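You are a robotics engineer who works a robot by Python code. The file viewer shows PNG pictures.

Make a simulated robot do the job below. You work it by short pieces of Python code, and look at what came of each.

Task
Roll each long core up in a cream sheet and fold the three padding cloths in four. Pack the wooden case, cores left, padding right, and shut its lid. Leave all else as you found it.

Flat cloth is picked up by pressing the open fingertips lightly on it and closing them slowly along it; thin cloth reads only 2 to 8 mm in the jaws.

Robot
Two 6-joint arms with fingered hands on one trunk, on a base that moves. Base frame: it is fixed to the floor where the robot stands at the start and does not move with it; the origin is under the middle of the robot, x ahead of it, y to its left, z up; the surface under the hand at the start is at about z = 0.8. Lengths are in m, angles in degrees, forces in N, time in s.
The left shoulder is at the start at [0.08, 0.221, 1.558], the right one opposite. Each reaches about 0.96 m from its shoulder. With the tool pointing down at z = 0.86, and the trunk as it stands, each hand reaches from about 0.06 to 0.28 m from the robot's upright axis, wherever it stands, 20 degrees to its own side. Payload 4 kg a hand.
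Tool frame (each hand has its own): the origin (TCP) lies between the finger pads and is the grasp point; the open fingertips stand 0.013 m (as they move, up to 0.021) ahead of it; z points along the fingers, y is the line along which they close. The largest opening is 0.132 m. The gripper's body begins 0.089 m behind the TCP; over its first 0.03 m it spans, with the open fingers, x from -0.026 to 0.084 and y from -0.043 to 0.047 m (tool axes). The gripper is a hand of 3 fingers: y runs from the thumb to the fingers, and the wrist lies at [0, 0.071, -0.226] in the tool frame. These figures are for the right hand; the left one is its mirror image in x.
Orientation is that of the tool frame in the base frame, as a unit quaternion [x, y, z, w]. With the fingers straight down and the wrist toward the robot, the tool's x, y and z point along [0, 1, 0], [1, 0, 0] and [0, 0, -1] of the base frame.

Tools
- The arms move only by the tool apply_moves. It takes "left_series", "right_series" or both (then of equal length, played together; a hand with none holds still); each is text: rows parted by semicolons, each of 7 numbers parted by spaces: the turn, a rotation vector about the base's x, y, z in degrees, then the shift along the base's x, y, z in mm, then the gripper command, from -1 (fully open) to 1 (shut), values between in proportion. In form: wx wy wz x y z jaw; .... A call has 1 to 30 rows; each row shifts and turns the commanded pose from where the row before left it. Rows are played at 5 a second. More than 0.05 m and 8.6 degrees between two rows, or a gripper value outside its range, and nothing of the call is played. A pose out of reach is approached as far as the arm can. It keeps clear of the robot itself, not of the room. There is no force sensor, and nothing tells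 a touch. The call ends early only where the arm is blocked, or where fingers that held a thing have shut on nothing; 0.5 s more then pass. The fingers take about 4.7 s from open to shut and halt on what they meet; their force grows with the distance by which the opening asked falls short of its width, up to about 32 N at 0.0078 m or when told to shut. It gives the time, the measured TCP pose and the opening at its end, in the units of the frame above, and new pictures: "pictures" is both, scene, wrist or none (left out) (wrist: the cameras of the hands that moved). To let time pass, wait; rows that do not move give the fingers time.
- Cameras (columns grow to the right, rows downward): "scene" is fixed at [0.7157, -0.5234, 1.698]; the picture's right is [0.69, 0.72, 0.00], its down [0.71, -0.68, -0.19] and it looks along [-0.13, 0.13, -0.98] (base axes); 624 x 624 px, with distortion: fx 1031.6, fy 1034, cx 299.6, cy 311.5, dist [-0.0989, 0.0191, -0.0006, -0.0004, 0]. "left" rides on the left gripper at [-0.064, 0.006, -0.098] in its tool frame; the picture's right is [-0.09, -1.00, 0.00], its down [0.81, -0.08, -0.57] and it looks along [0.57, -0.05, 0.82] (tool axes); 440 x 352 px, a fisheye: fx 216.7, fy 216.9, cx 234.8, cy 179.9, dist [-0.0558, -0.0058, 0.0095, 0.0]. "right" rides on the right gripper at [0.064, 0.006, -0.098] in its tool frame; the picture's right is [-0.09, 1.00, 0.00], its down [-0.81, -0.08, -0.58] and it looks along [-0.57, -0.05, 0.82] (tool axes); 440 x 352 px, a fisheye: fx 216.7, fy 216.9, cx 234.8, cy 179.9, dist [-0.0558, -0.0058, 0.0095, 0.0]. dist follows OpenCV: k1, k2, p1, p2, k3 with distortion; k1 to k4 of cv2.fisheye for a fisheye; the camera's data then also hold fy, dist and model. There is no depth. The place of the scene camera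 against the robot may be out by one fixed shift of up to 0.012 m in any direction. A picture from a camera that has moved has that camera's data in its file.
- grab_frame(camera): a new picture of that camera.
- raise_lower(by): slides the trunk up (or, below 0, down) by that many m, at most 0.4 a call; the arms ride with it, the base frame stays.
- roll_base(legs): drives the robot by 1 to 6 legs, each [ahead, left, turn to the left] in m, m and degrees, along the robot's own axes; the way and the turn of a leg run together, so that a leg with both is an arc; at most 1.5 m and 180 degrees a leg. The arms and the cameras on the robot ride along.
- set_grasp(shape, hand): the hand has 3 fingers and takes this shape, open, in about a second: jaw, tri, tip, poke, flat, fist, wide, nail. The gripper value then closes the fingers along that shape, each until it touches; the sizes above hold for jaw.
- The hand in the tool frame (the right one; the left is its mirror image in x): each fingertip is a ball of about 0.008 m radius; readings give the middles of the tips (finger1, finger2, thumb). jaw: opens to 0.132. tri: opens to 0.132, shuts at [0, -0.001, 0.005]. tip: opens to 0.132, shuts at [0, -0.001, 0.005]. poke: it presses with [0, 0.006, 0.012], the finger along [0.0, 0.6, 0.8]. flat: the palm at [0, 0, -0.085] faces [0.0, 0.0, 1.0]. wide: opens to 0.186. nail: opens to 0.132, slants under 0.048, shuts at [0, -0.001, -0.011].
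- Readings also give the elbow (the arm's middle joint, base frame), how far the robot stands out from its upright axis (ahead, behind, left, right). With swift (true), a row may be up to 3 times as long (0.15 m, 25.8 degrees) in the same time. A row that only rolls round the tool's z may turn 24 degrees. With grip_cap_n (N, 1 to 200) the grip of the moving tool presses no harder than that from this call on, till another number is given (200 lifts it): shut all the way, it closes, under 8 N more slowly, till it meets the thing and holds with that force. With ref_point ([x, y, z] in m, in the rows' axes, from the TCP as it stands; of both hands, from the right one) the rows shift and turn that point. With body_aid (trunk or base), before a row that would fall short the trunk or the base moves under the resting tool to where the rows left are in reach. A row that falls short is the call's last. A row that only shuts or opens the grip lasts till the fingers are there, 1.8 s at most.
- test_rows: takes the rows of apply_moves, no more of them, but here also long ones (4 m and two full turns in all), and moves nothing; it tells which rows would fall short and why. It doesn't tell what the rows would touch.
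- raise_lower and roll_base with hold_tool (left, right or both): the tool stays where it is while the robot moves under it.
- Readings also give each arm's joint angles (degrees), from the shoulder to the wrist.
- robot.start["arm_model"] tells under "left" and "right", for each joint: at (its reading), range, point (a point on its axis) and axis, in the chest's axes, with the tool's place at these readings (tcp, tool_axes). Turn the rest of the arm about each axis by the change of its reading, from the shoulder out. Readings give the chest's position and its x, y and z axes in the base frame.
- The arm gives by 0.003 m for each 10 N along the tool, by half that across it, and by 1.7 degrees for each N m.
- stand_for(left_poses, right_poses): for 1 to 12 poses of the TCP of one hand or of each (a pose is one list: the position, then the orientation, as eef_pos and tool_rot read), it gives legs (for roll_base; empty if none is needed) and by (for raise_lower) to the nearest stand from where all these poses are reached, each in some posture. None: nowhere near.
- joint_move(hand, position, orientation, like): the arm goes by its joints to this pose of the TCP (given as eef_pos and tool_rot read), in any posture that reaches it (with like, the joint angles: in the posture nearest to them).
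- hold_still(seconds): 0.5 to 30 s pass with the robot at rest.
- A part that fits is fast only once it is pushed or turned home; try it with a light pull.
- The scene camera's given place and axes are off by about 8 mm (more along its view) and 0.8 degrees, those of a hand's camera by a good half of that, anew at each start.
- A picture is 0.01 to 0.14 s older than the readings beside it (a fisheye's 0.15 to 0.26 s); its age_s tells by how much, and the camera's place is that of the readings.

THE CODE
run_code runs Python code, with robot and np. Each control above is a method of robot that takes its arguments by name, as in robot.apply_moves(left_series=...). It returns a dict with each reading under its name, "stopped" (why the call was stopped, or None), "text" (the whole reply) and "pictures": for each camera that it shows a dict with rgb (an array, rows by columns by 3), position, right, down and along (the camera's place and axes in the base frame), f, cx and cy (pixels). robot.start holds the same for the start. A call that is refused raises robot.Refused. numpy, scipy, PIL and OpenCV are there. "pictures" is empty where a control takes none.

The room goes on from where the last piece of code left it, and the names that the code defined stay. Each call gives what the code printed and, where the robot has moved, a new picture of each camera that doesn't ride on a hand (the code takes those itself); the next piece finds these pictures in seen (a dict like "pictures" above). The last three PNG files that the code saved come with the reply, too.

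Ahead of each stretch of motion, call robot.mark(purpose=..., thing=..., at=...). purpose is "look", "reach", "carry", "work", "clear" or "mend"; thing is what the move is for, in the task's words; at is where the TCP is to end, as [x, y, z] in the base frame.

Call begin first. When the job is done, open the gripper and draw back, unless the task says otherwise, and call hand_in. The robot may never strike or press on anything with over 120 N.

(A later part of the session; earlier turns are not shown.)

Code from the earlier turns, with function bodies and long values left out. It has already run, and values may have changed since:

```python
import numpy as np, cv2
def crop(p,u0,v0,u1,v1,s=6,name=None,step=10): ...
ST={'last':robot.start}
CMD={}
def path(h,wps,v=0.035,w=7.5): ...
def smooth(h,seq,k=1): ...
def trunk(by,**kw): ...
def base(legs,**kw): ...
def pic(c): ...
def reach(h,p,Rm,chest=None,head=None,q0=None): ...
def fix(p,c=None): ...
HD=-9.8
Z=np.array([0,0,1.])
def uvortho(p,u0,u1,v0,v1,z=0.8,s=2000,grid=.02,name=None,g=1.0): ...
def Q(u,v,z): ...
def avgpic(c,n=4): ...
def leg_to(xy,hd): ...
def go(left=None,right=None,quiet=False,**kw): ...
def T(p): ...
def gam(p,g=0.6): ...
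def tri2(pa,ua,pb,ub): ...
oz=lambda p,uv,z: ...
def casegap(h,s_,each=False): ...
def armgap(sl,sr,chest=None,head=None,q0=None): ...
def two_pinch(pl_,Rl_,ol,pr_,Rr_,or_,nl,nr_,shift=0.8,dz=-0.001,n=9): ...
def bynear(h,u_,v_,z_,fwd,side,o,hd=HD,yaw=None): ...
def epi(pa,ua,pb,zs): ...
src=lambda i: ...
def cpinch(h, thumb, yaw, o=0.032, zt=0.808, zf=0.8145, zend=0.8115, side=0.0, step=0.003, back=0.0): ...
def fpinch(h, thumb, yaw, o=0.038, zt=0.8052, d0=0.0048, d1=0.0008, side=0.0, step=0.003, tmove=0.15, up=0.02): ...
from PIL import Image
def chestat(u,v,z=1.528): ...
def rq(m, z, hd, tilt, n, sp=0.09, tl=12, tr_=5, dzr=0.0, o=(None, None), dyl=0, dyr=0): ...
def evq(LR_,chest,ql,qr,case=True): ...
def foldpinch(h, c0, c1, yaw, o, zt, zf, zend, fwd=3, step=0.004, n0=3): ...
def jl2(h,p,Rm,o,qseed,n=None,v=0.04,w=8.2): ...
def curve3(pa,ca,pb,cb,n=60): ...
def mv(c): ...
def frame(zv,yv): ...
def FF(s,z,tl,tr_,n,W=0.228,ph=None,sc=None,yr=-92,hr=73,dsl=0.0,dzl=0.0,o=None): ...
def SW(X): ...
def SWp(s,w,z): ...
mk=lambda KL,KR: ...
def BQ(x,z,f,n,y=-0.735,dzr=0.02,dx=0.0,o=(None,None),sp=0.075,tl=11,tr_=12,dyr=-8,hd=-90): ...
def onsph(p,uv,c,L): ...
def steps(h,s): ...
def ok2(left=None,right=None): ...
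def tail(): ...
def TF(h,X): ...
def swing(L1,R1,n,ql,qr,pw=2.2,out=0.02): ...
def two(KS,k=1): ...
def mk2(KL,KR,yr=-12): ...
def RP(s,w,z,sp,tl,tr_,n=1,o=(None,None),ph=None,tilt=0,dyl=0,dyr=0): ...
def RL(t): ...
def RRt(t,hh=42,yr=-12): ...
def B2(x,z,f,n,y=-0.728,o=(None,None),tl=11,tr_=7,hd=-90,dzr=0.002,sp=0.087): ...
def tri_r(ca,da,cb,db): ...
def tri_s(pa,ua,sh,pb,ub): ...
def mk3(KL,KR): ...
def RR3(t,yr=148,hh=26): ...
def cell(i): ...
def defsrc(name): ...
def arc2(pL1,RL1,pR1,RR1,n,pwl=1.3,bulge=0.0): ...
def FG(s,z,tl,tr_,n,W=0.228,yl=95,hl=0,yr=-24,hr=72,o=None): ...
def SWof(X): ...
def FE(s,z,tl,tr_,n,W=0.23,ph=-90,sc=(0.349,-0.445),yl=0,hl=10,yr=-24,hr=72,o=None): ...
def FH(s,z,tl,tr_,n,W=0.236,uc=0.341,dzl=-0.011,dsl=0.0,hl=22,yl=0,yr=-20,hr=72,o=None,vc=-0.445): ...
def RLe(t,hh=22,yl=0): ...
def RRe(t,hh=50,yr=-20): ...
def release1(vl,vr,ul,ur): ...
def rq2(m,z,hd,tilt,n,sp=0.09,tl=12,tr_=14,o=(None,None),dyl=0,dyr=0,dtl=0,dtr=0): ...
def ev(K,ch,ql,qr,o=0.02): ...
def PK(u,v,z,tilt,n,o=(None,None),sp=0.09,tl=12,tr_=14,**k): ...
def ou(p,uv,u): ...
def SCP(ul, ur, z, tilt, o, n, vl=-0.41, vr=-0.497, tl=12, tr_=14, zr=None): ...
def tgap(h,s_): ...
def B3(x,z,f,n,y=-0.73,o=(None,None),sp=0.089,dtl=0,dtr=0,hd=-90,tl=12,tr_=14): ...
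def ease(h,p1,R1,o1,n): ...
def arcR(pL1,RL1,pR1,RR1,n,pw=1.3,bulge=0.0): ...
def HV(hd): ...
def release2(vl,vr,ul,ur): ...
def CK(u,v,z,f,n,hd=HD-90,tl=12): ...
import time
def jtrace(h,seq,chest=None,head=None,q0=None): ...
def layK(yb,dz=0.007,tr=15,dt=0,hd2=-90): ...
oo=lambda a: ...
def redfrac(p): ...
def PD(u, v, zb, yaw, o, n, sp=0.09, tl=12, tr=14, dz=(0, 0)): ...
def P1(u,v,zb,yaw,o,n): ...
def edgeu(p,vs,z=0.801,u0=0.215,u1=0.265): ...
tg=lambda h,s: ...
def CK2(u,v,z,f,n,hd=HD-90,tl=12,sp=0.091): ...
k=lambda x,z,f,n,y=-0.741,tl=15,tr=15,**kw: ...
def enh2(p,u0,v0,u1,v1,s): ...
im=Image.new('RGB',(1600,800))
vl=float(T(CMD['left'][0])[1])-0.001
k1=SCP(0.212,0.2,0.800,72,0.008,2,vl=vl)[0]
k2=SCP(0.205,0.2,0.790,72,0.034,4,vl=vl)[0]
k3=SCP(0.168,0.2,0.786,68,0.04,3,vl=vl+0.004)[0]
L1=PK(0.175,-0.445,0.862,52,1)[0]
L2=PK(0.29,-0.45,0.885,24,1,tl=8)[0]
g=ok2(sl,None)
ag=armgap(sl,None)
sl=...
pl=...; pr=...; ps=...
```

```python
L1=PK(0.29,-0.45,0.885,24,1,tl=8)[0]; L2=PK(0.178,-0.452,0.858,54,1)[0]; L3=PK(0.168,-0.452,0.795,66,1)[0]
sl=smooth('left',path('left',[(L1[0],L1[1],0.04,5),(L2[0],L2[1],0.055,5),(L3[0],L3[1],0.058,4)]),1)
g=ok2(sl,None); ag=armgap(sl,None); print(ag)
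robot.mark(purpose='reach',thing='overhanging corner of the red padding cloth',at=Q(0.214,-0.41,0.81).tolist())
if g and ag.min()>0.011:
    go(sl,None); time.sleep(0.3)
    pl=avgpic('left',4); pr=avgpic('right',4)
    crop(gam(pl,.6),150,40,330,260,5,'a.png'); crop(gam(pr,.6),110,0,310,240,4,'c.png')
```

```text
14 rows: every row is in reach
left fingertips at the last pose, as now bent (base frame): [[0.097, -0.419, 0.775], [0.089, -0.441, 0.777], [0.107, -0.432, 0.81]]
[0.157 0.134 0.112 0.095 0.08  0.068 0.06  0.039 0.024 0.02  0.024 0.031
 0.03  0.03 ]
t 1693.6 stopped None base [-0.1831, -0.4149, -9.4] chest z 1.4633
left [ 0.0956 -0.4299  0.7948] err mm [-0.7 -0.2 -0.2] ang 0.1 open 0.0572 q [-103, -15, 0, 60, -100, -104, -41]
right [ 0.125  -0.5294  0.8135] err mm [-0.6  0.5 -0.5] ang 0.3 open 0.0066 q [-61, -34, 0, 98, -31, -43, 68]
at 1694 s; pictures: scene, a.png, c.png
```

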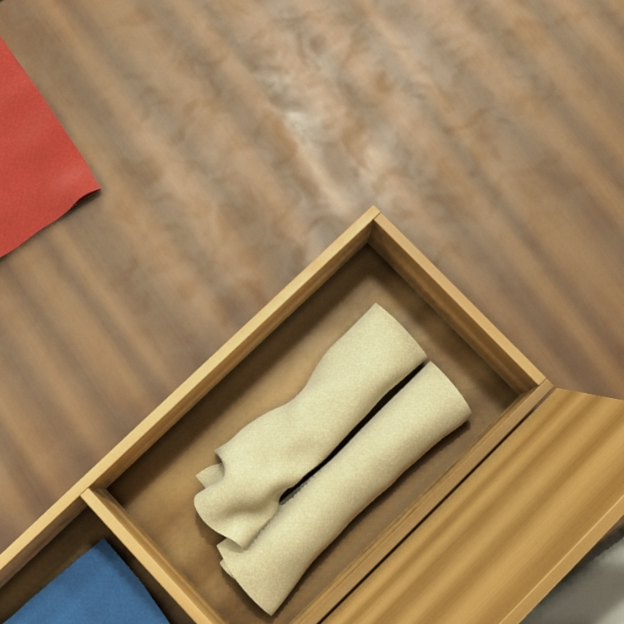

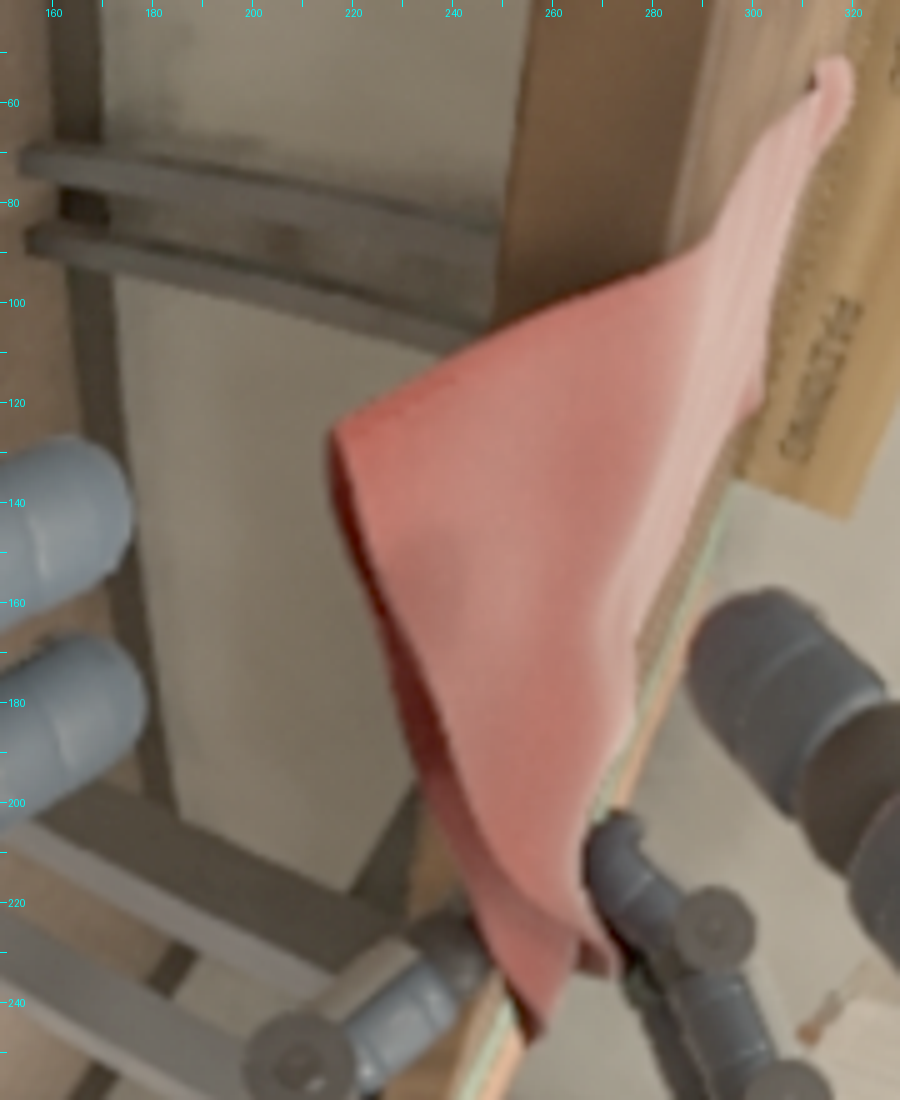

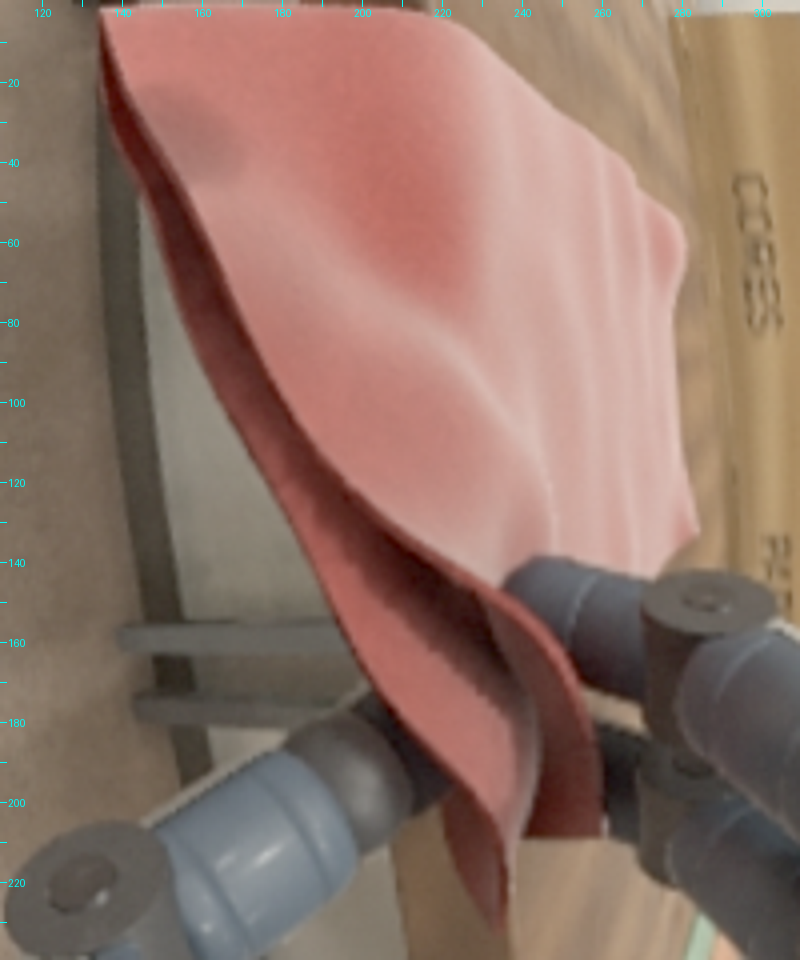

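```python
B_,e=tri2(pl,(216,125),pr,(135,2)); B_=T(B_); print(B_.round(3),e,T(ou(pl,(283,91),0.243)).round(3))
zb=min(0.753,B_[2]-0.014); vl=-0.411; print(zb)
f=lambda u,z,t,o,n: SCP(u,0.2,z,t,o,n,vl=vl)[0]
sl=path('left',[f(0.19,zb,74,0.062,3),f(0.234,zb,78,0.064,4),f(0.234,0.762,78,0.058,3),f(0.226,0.771,78,0.052,2),f(0.216,0.782,76,0.046,2),f(0.211,0.794,74,0.04,2),f(0.213,0.80,72,0.034,2)])
ag=armgap(sl,None); print(ag.min(),[round(tg('left',s),3) for s in sl])
if ok2(sl,None) and ag.min()>0.011 and min(tg('left',s) for s in sl)>0.001:
    go(sl,None); time.sleep(0.5)
    pl=avgpic('left',3); pr=avgpic('right',3)
    Image.fromarray(np.hstack([gam(pl)['rgb'],gam(pr)['rgb']])).resize((1760,704),Image.LANCZOS).save('b.png')
```

```text
[ 0.188 -0.397  0.775] 0.003616490568173012 [ 0.243 -0.388  0.797]
0.753
0.022 [0.04, 0.034, 0.029, 0.024, 0.022, 0.017, 0.014, 0.011, 0.008, 0.005, 0.002, 0.001, 0.005, 0.01, 0.012, 0.015, 0.014, 0.013]
18 rows: every row is in reach
left fingertips at the last pose, as now bent (base frame): [[0.141, -0.43, 0.788], [0.132, -0.452, 0.79], [0.158, -0.445, 0.86]]
at 1694 s; pictures: scene
```

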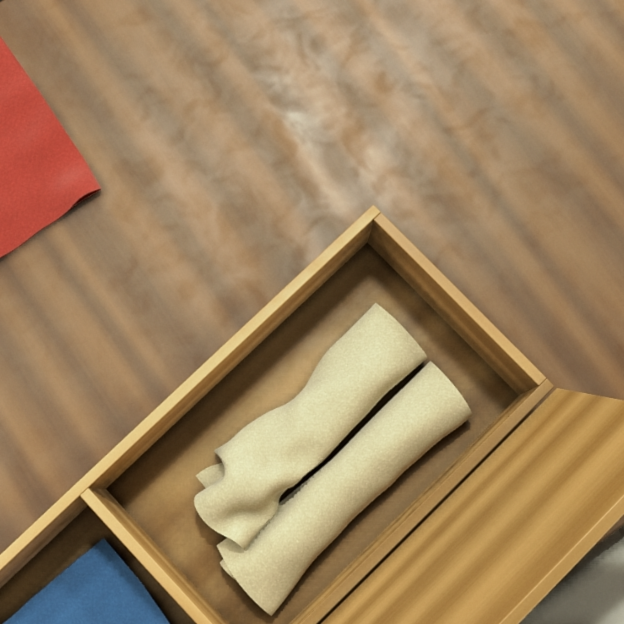

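```python
sl=path('left',[f(0.185,0.753,72,0.06,3),f(0.218,0.754,76,0.06,3),f(0.218,0.772,76,0.054,3),f(0.214,0.79,74,0.044,3),f(0.215,0.80,72,0.034,2)])
ag=armgap(sl,None); print(ag.min(),[round(tg('left',s),3) for s in sl])
if ok2(sl,None) and ag.min()>0.011 and min(tg('left',s) for s in sl)>0.001:
    go(sl,None); time.sleep(0.5)
    pl=avgpic('left',3); pr=avgpic('right',3)
    Image.fromarray(np.hstack([gam(pl)['rgb'],gam(pr)['rgb']])).resize((1760,704),Image.LANCZOS).save('b.png')
```

```text
0.022 [0.041, 0.035, 0.029, 0.023, 0.02, 0.019, 0.014, 0.01, 0.008, 0.009, 0.01, 0.012, 0.011, 0.011]
14 rows: every row is in reach
left fingertips at the last pose, as now bent (base frame): [[0.143, -0.43, 0.788], [0.134, -0.452, 0.79], [0.16, -0.444, 0.86]]
t 1697.4 stopped None base [-0.1831, -0.4149, -9.4] chest z 1.4633
left [ 0.1448 -0.4407  0.8249] err mm [-0.3  0.4 -0.4] ang 0.3 open 0.0337 q [-84, -16, 0, 62, -117, -95, -39]
right [ 0.125  -0.5294  0.8135] err mm [-0.6  0.5 -0.5] ang 0.3 open 0.0066 q [-61, -34, 0, 98, -31, -43, 68]
at 1697 s; pictures: scene, b.png
```

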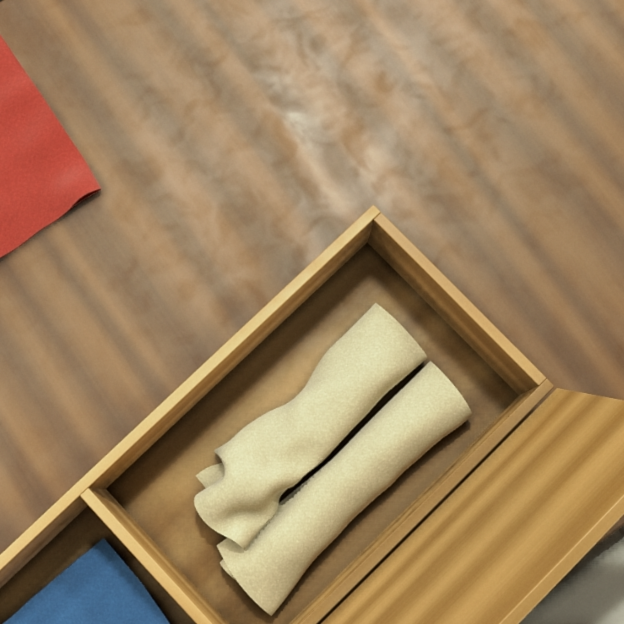

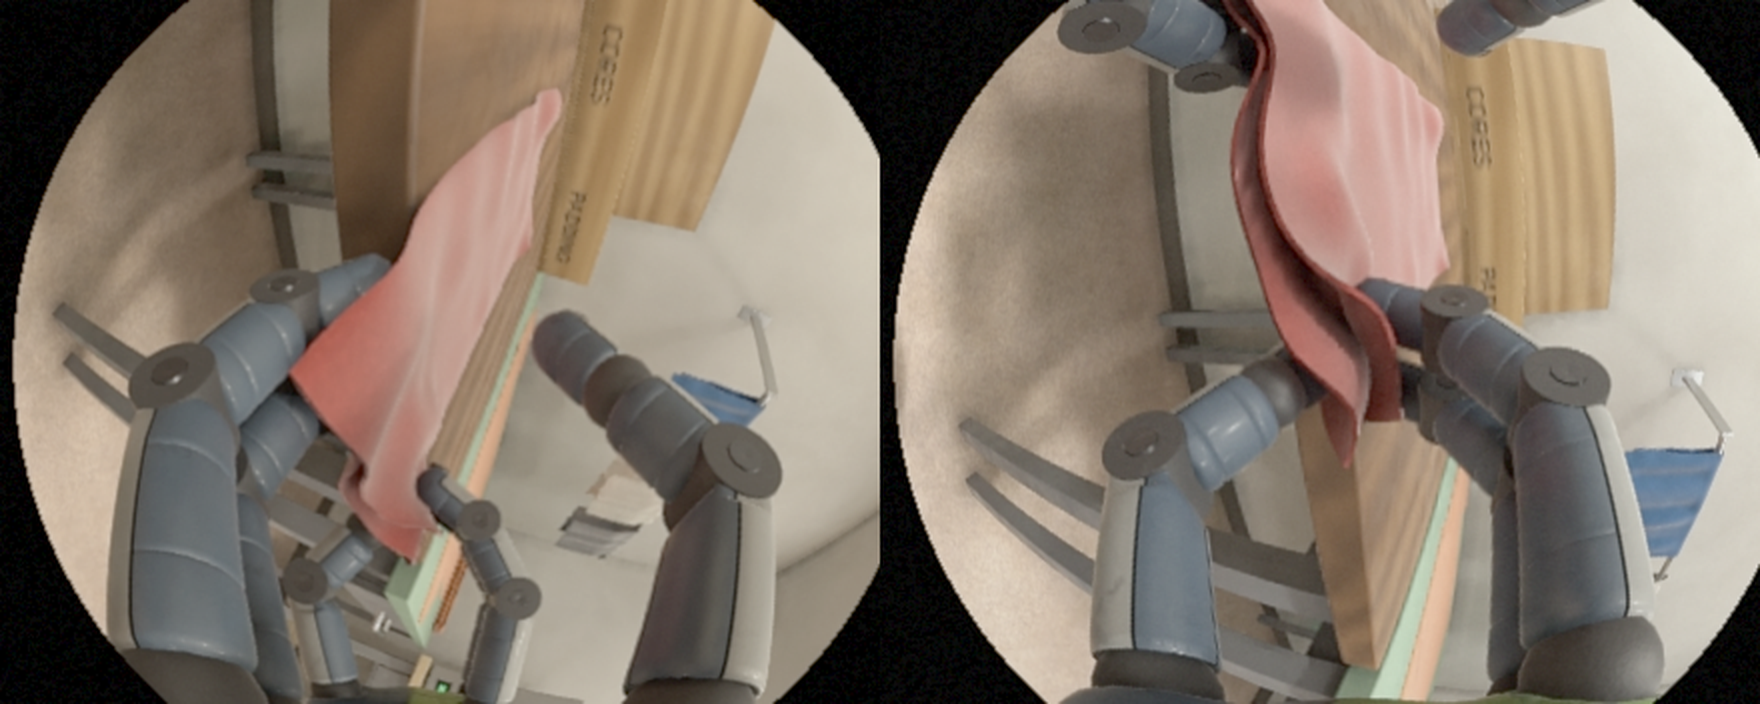

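```python
sl=path('left',[f(0.212,0.802,72,0.004,7),f(0.212,0.805,72,0.0,2),f(0.212,0.805,72,0.0,2)])
r=go(sl,None); print(ST['last']['left_fingertips'],np.linalg.norm(CMD['left'][0]-CMD['right'][0]))
pl1=pic('left'); pr1=pic('right')
vm=-0.455; kw=dict(sp=0.091)
KS=[CK2(0.218,vm,0.84,70,2,hd=HD-88,**kw),CK2(0.25,vm,0.895,66,3,**kw),CK2(0.305,vm,0.975,62,4,**kw),CK2(0.375,vm-0.01,1.045,60,4,**kw),CK2(0.40,vm-0.06,1.08,60,4,hd=HD-87,tl=13,**kw),CK2(0.39,-0.435-0.225,1.082,60,7,hd=-90,tl=15,**kw)]
sl,sr=two(KS); g=armgap(sl,sr); print(g.min(),min(tg('left',s) for s in sl),min(tg('right',s) for s in sr))
robot.mark(purpose='carry',thing='red padding cloth',at=[0.657,-0.775,0.857])
if not r['bad'] and ST['last']['left_fingertips'][2][1]<0 and ok2(sl,sr) and g.min()>0.012:
    r=go(sl,sr)
    if not r['bad']:
        trunk(0.065)
        pl=avgpic('left',1); pr=avgpic('right',1)
        Image.fromarray(np.vstack([np.hstack([gam(pl1)['rgb'],gam(pr1)['rgb']]),np.hstack([gam(pl)['rgb'],gam(pr)['rgb']])])).resize((1760,1408),Image.LANCZOS).save('b.png')
```

```text
t 1700.3 stopped None base [-0.1831, -0.4149, -9.4] chest z 1.4633
left [ 0.1371 -0.4395  0.8134] err mm [ 0.1  0.2 -0.7] ang 0.3 open 0.0046 q [-87, -14, 0, 57, -115, -98, -38]
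right [ 0.125  -0.5295  0.8135] err mm [-0.6  0.4 -0.5] ang 0.1 open 0.0066 q [-61, -34, 0, 98, -31, -43, 68]
[[-0.0123, 0.0062, 0.0038], [0.0116, 0.0056, 0.0033], [0.0011, -0.0075, 0.0022]] 0.0908857758534686
0.022 0.016663165184657398 0.015803153181447465
24 rows: every row is in reach
left fingertips at the last pose, as now bent (base frame): [[0.275, -0.66, 1.073], [0.269, -0.683, 1.076], [0.277, -0.671, 1.087]]
right fingertips at the last pose, as now bent (base frame): [[0.276, -0.749, 1.087], [0.28, -0.773, 1.085], [0.269, -0.762, 1.075]]
t 1705.8 stopped None base [-0.1831, -0.4149, -9.4] chest z 1.4633
left [ 0.2724 -0.6704  1.0806] err mm [ 0.4  0.9 -1.4] ang 0.2 open 0.0046 q [-64, 6, 0, 96, -96, -61, -90]
right [ 0.2711 -0.7623  1.0812] err mm [-0.9 -0.  -0.8] ang 0.2 open 0.0065 q [24, -4, 0, 130, 21, -114, -34]
t 1707.5 stopped None base [-0.1831, -0.4149, -9.4] chest z 1.5289
left [ 0.2722 -0.6713  1.1455] err mm [0. 0. 0.] ang 0.0 open 0.0046 q [-65, 6, 0, 96, -96, -61, -90]
right [ 0.271  -0.7631  1.1453] err mm [0. 0. 0.] ang 0.0 open 0.0065 q [24, -4, 0, 130, 21, -114, -34]
at 1708 s; pictures: scene, b.png
```

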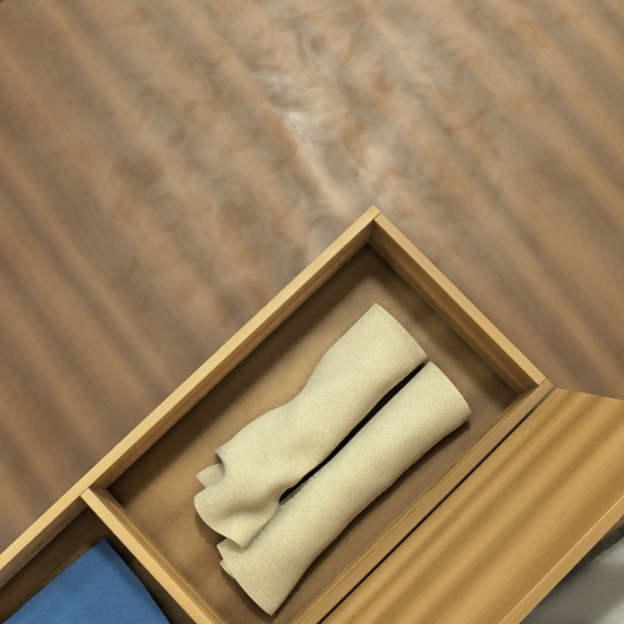

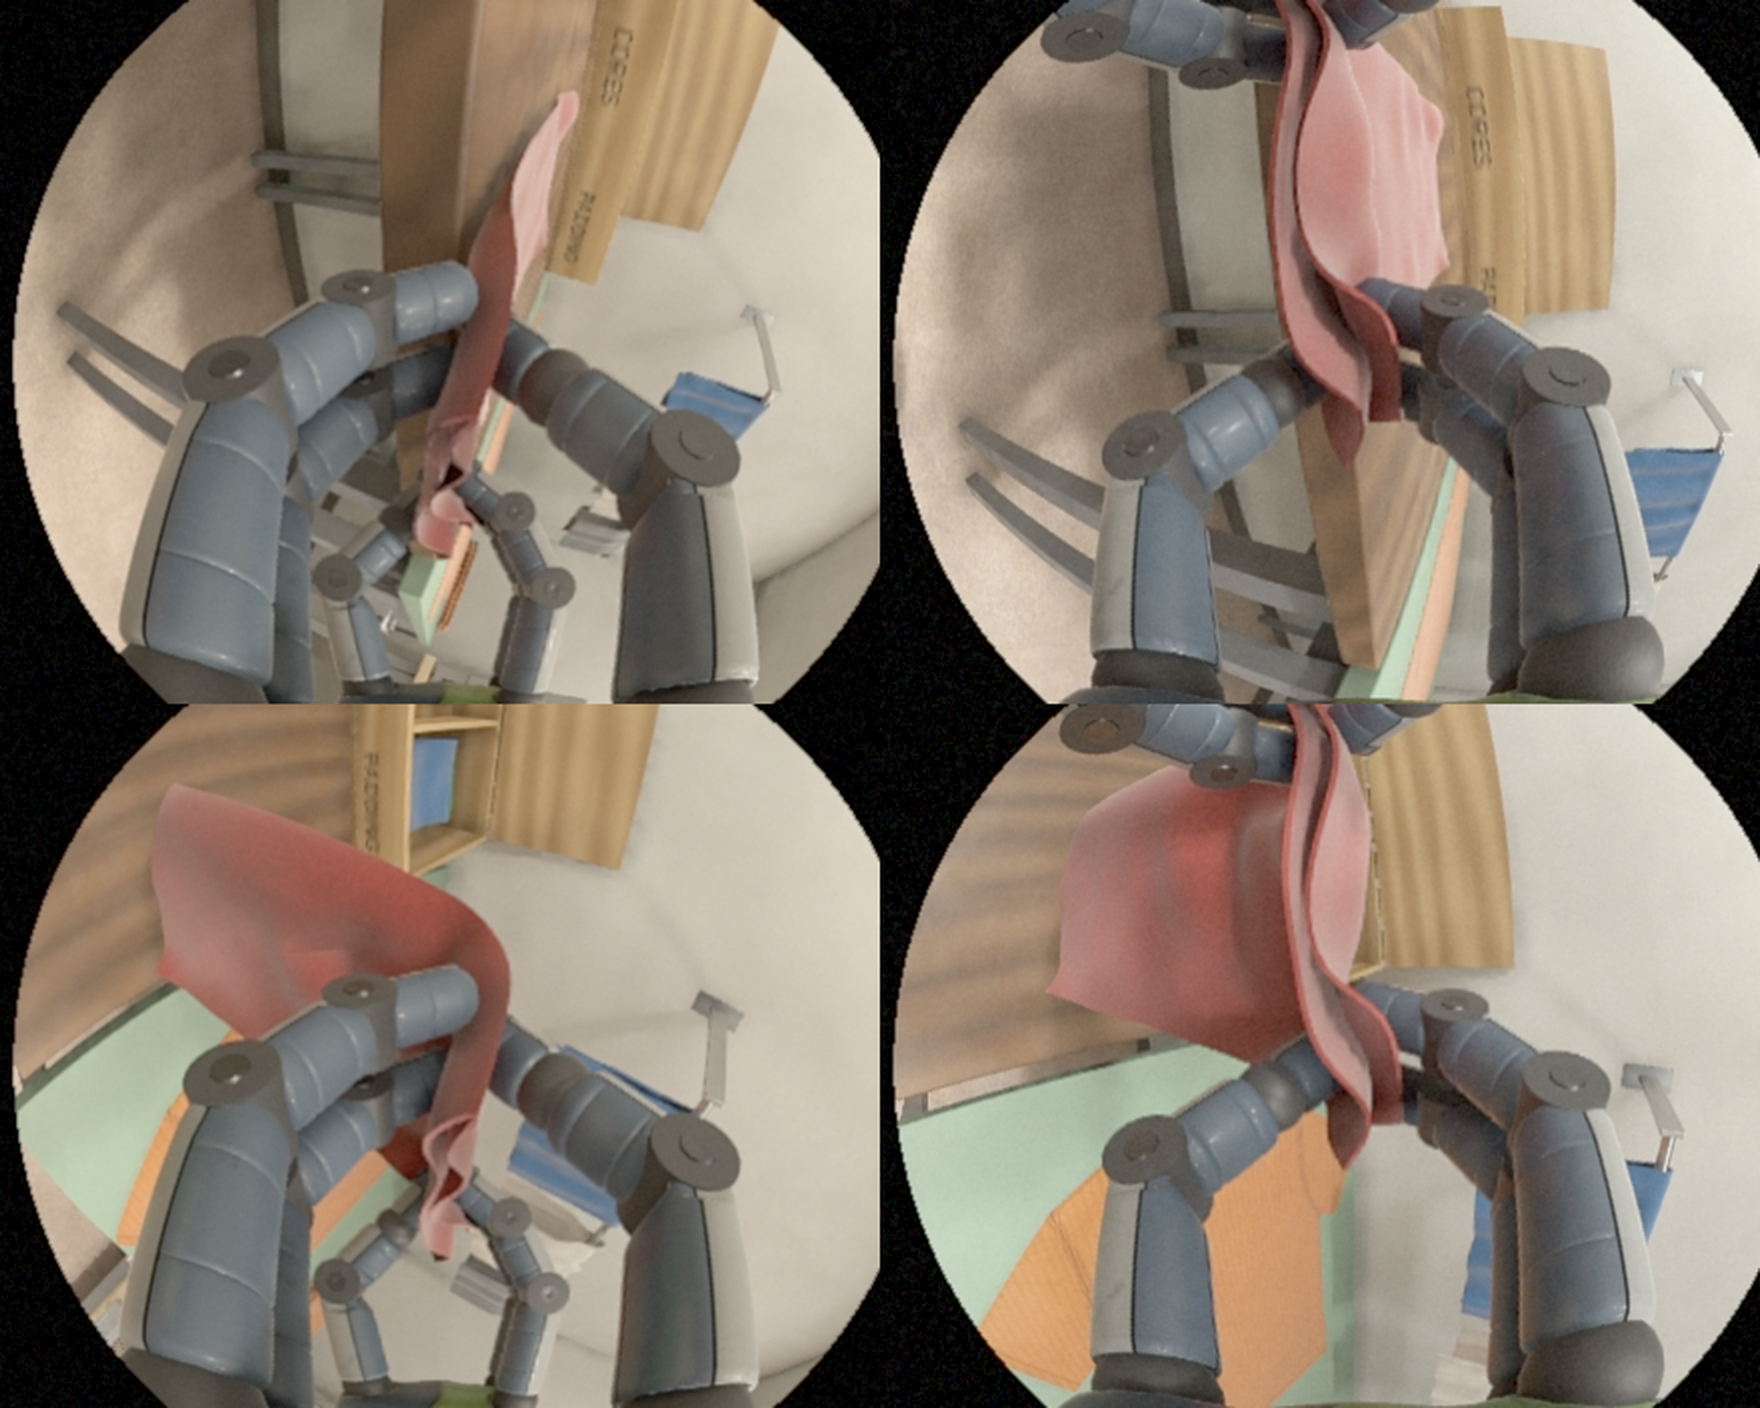

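```python
r=base([leg_to(Q(0.23,-0.39,0),HD)]); robot.hold_still(seconds=1.5)
ps=pic('scene'); pl=pic('left'); pr=pic('right')
crop(gam(pl,0.7),20,10,300,220,4,'l.png'); crop(gam(pr,0.7),20,10,300,220,4,'r.png'); crop(ps,0,480,260,624,4,'s.png')
```

```text
t 1711.0 stopped None base [0.1518, -0.4214, -9.6] chest z 1.5289
left [ 0.6079 -0.6802  1.1464] err mm [0. 0. 0.] ang 0.0 open 0.0046 q [-65, 6, 0, 96, -96, -61, -90]
right [ 0.6073 -0.7718  1.1461] err mm [0. 0. 0.] ang 0.0 open 0.0065 q [24, -4, 0, 130, 21, -114, -34]
at 1713 s; pictures: scene, l.png, r.png, s.png
```

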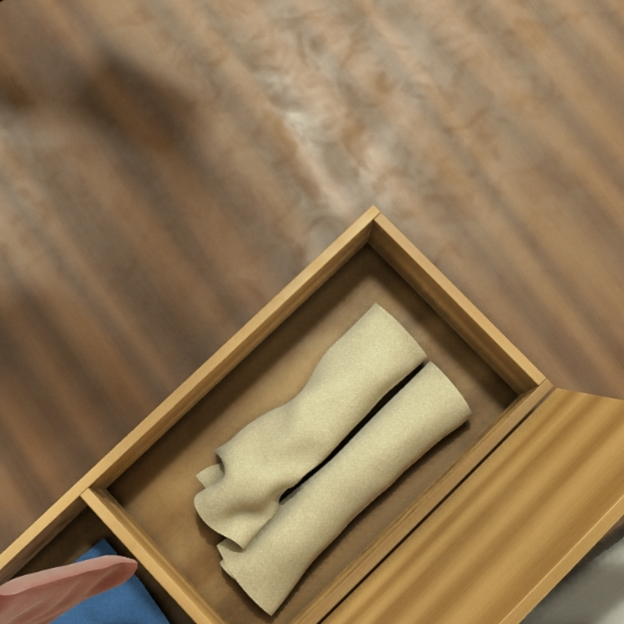

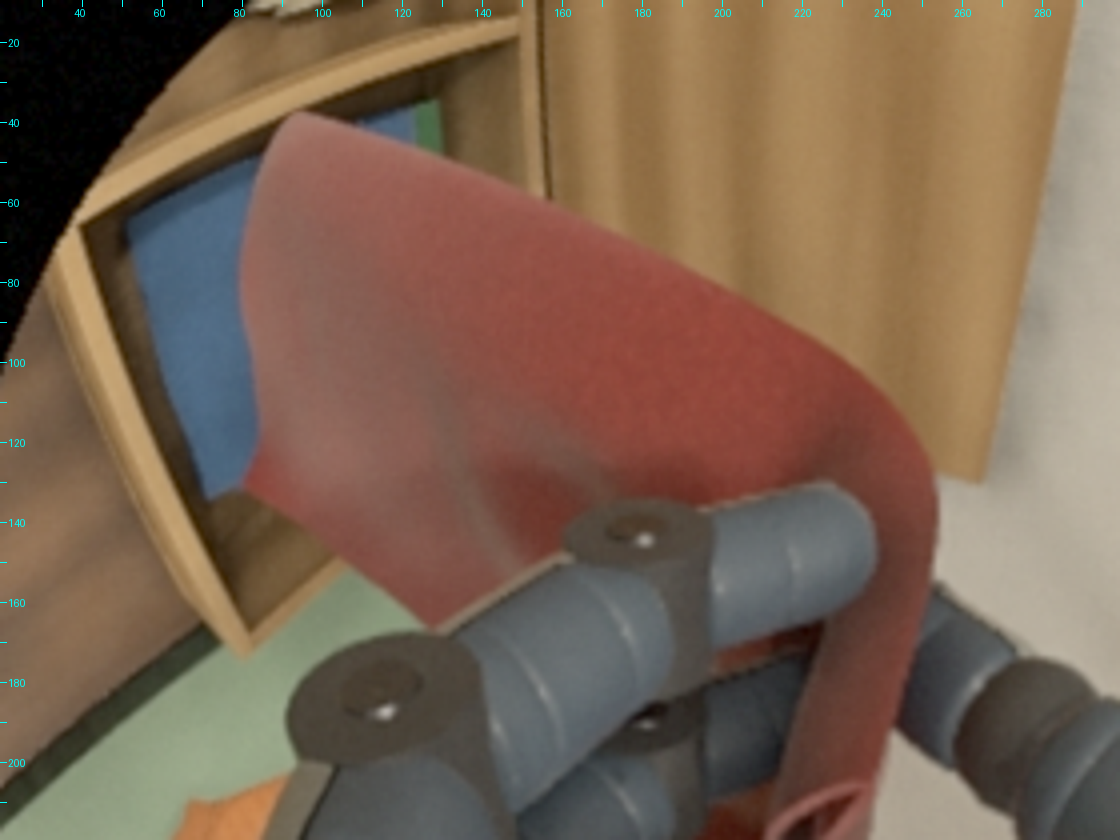

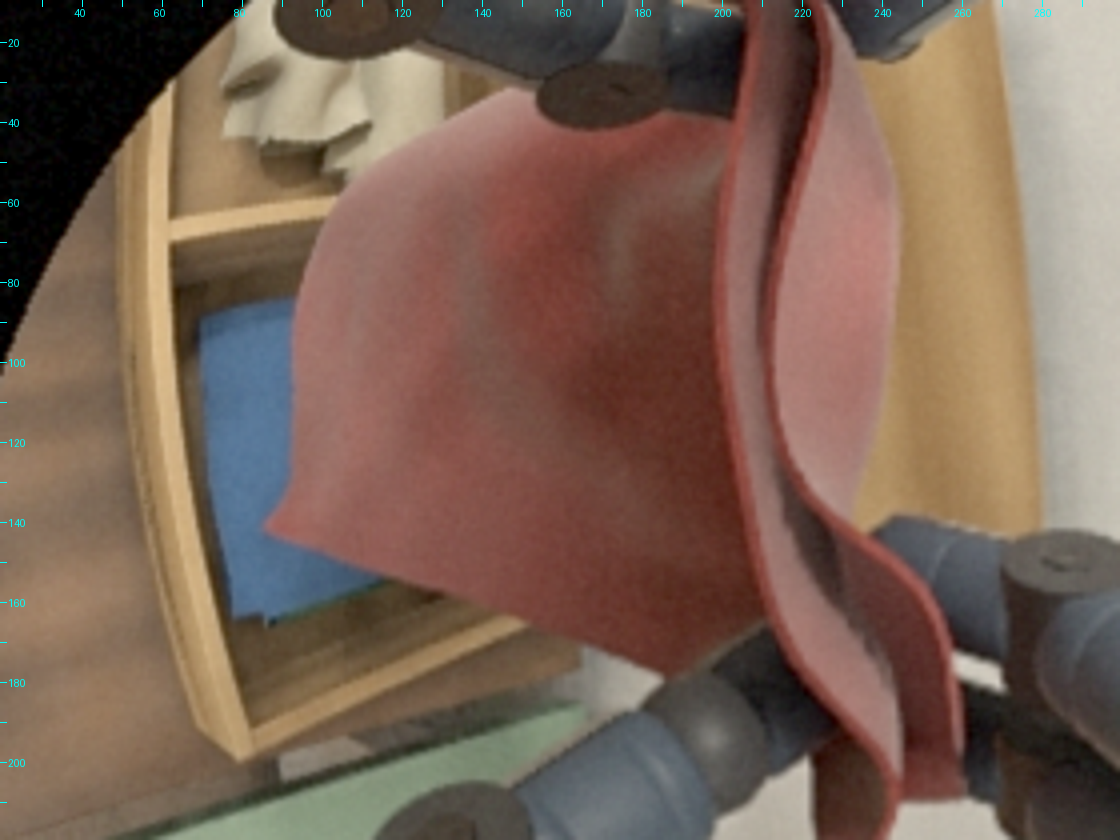

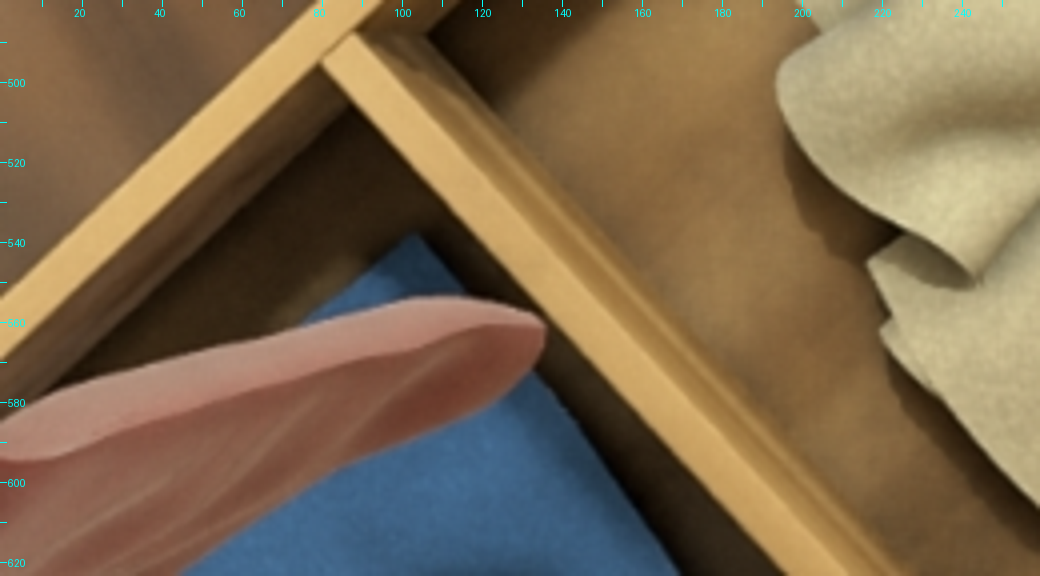

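```python
print(tri2(ps,(135,561),pl,(94,37)),tri2(pl,(80,131),pr,(85,141)))
# tails beyond the grips
print('B',tri2(pl,(224,210),pr,(215,-20))[0].round(3) if False else '')
def kk2(x,z,f,n,y=-0.741,tl=15,tr=15,d=0.010,hd=-90,sp=0.0905,**kw):
    L,R=B3(x,z,f,n,y=y,tl=tl,tr_=tr,sp=sp,hd=hd,**kw)
    return (L[0]-d/2*Z,)+L[1:],(R[0]+d/2*Z,)+R[1:]
KS=[kk2(0.598,1.135,60,3,tl=16,tr=16,y=-0.738,d=0.011),kk2(0.584,1.105,59,3,tl=17,tr=17,d=0.012)]
sl,sr=two(KS); g=ok2(sl,sr); ag=armgap(sl,sr); print(g,ag)
if g and ag.min()>0.011:
    go(sl,sr); robot.hold_still(seconds=1.0)
    ps=pic('scene'); pl=pic('left'); pr=pic('right')
    crop(gam(pl,0.7),20,10,300,220,4,'l.png'); crop(gam(pr,0.7),20,10,300,220,4,'r.png'); crop(ps,0,480,260,624,4,'s.png')
```

```text
(array([ 0.65824215, -0.63402677,  0.91497759]), np.float64(0.010071308297765987)) (array([ 0.60953877, -0.74832155,  0.90590023]), np.float64(0.00431066151874797))
B 
6 rows: every row is in reach
left fingertips at the last pose, as now bent (base frame): [[0.587, -0.685, 1.091], [0.58, -0.707, 1.095], [0.589, -0.695, 1.104]]
right fingertips at the last pose, as now bent (base frame): [[0.588, -0.773, 1.117], [0.593, -0.796, 1.113], [0.581, -0.785, 1.105]]
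True [0.022 0.02  0.019 0.018 0.018 0.018]
t 1715.9 stopped None base [0.1517, -0.4214, -9.6] chest z 1.5288
left [ 0.5841 -0.6956  1.0997] err mm [0.1 0.1 0.7] ang 0.2 open 0.0044 q [-68, 6, 0, 88, -99, -64, -82]
right [ 0.5844 -0.7858  1.111 ] err mm [0.4 0.4 0. ] ang 0.2 open 0.0065 q [30, -7, 0, 126, 23, -112, -43]
at 1717 s; pictures: scene, l.png, r.png, s.png
```

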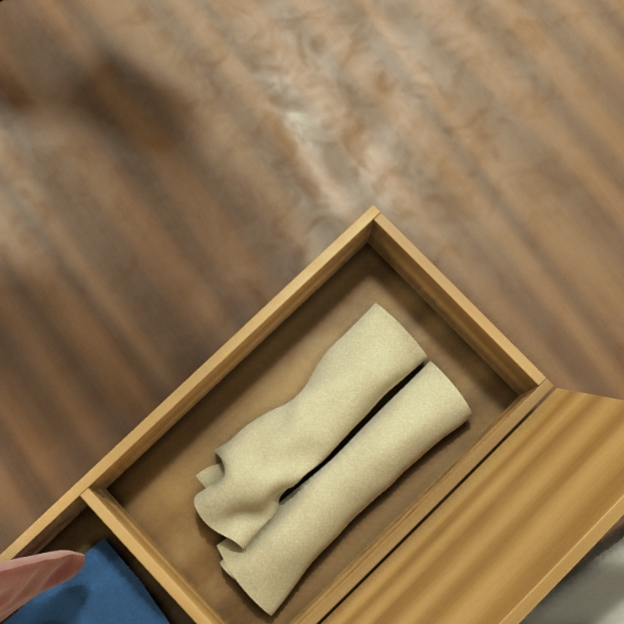

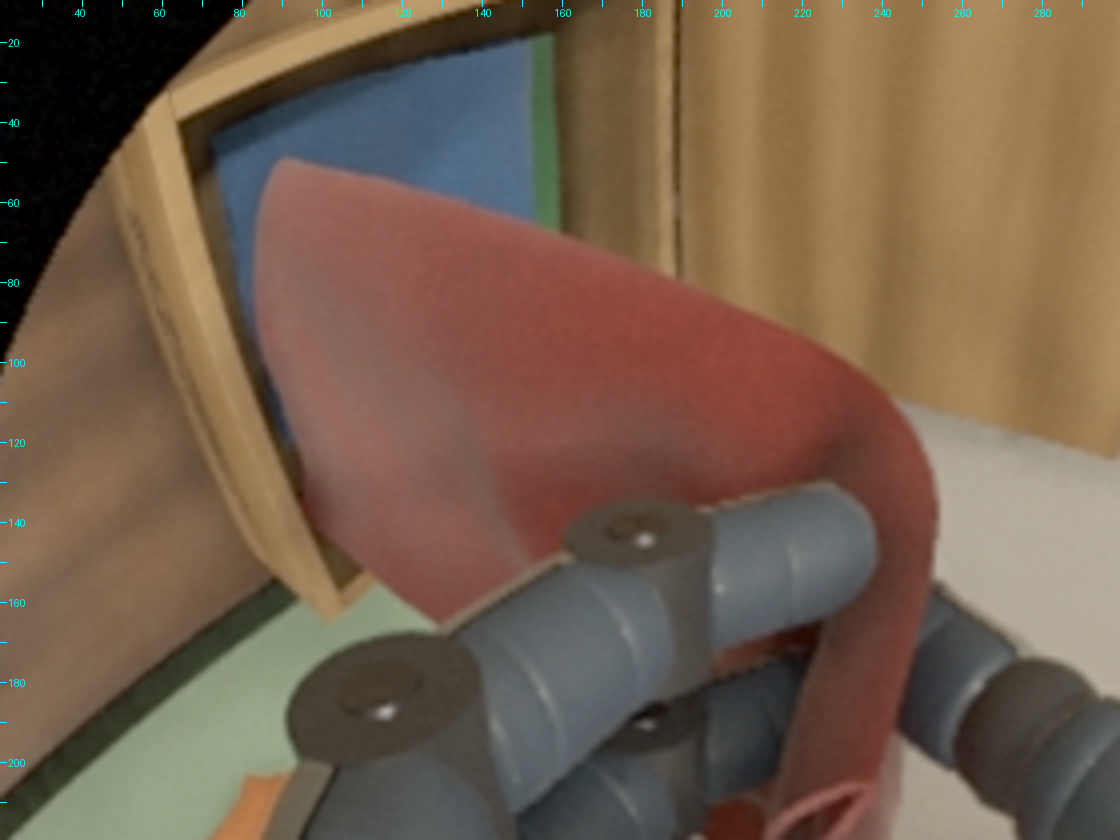

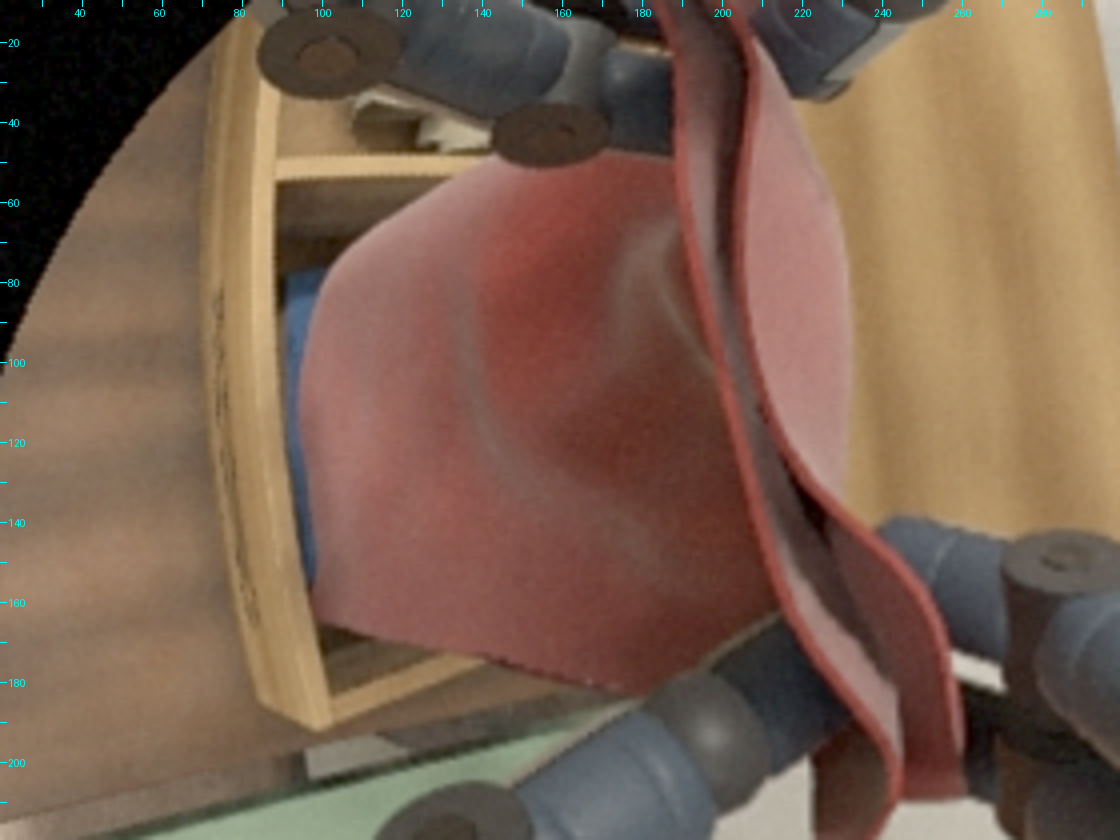

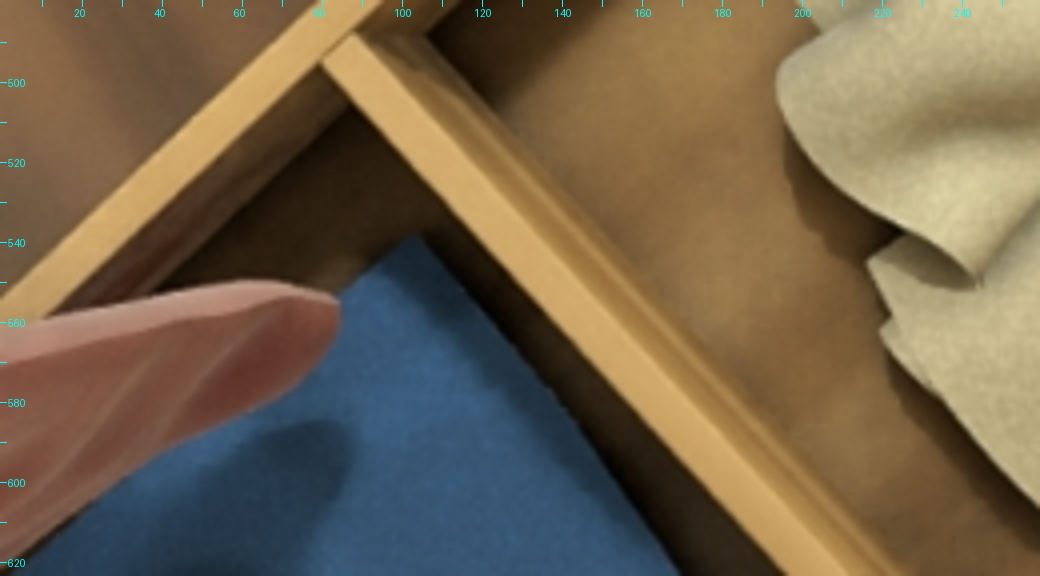

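```python
Pc,e=tri2(ps,(84,557),pl,(91,49)); print(Pc.round(3),e,oz(fix(pr),(98,164),0.87).round(3))
y0=-0.738; d=0.012
KS=[kk2(0.572,1.08,59,2,tl=17,tr=17,d=d,y=y0),kk2(0.571,1.064,58,2,tl=17,tr=17,d=d,y=y0),kk2(0.586,1.056,56,2,tl=17,tr=17,d=d,y=y0),kk2(0.622,1.052,52,2,tl=16,tr=15,d=d,y=y0),kk2(0.662,1.044,47,2,tl=15,tr=14,d=d,y=y0),kk2(0.694,1.033,43,2,tl=14,tr=14,d=0.011,y=y0,hd=-88.5),kk2(0.718,1.008,39,2,tl=13,tr=14,d=0.011,y=y0,hd=-88.5)]
sl,sr=two(KS)
g=ok2(sl,sr); cg=min(min(casegap('left',s) for s in sl),min(casegap('right',s) for s in sr)); ag=armgap(sl,sr); print(g,ag,cg)
if g and ag.min()>0.011 and cg>0.01:
    go(sl,sr); time.sleep(0.3)
    ps=pic('scene'); pl=avgpic('left',2); pr=avgpic('right',2)
    crop(gam(pl,0.7),20,10,300,220,4,'l.png'); crop(gam(pr,0.7),20,10,300,220,4,'r.png')
```

```text
[ 0.625 -0.67   0.863] 0.00975161834772707 [ 0.597 -0.796  0.87 ]
14 rows: every row is in reach
left fingertips at the last pose, as now bent (base frame): [[0.716, -0.681, 0.994], [0.713, -0.704, 0.999], [0.724, -0.692, 1.006]]
right fingertips at the last pose, as now bent (base frame): [[0.725, -0.77, 1.018], [0.728, -0.793, 1.013], [0.714, -0.782, 1.009]]
True [0.018 0.019 0.02  0.022 0.024 0.028 0.029 0.031 0.031 0.029 0.028 0.027
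 0.026 0.025] 0.07973119221118671
t 1720.5 stopped None base [0.1518, -0.4214, -9.6] chest z 1.5288
left [ 0.7169 -0.6915  1.0028] err mm [0.1 1.3 0.3] ang 0.4 open 0.0046 q [-50, 19, 0, 68, -80, -52, -84]
right [ 0.7193 -0.7821  1.0143] err mm [0.1 1.1 0.8] ang 0.3 open 0.0065 q [13, 16, 0, 90, 10, -111, -31]
at 1721 s; pictures: scene, l.png, r.png
```

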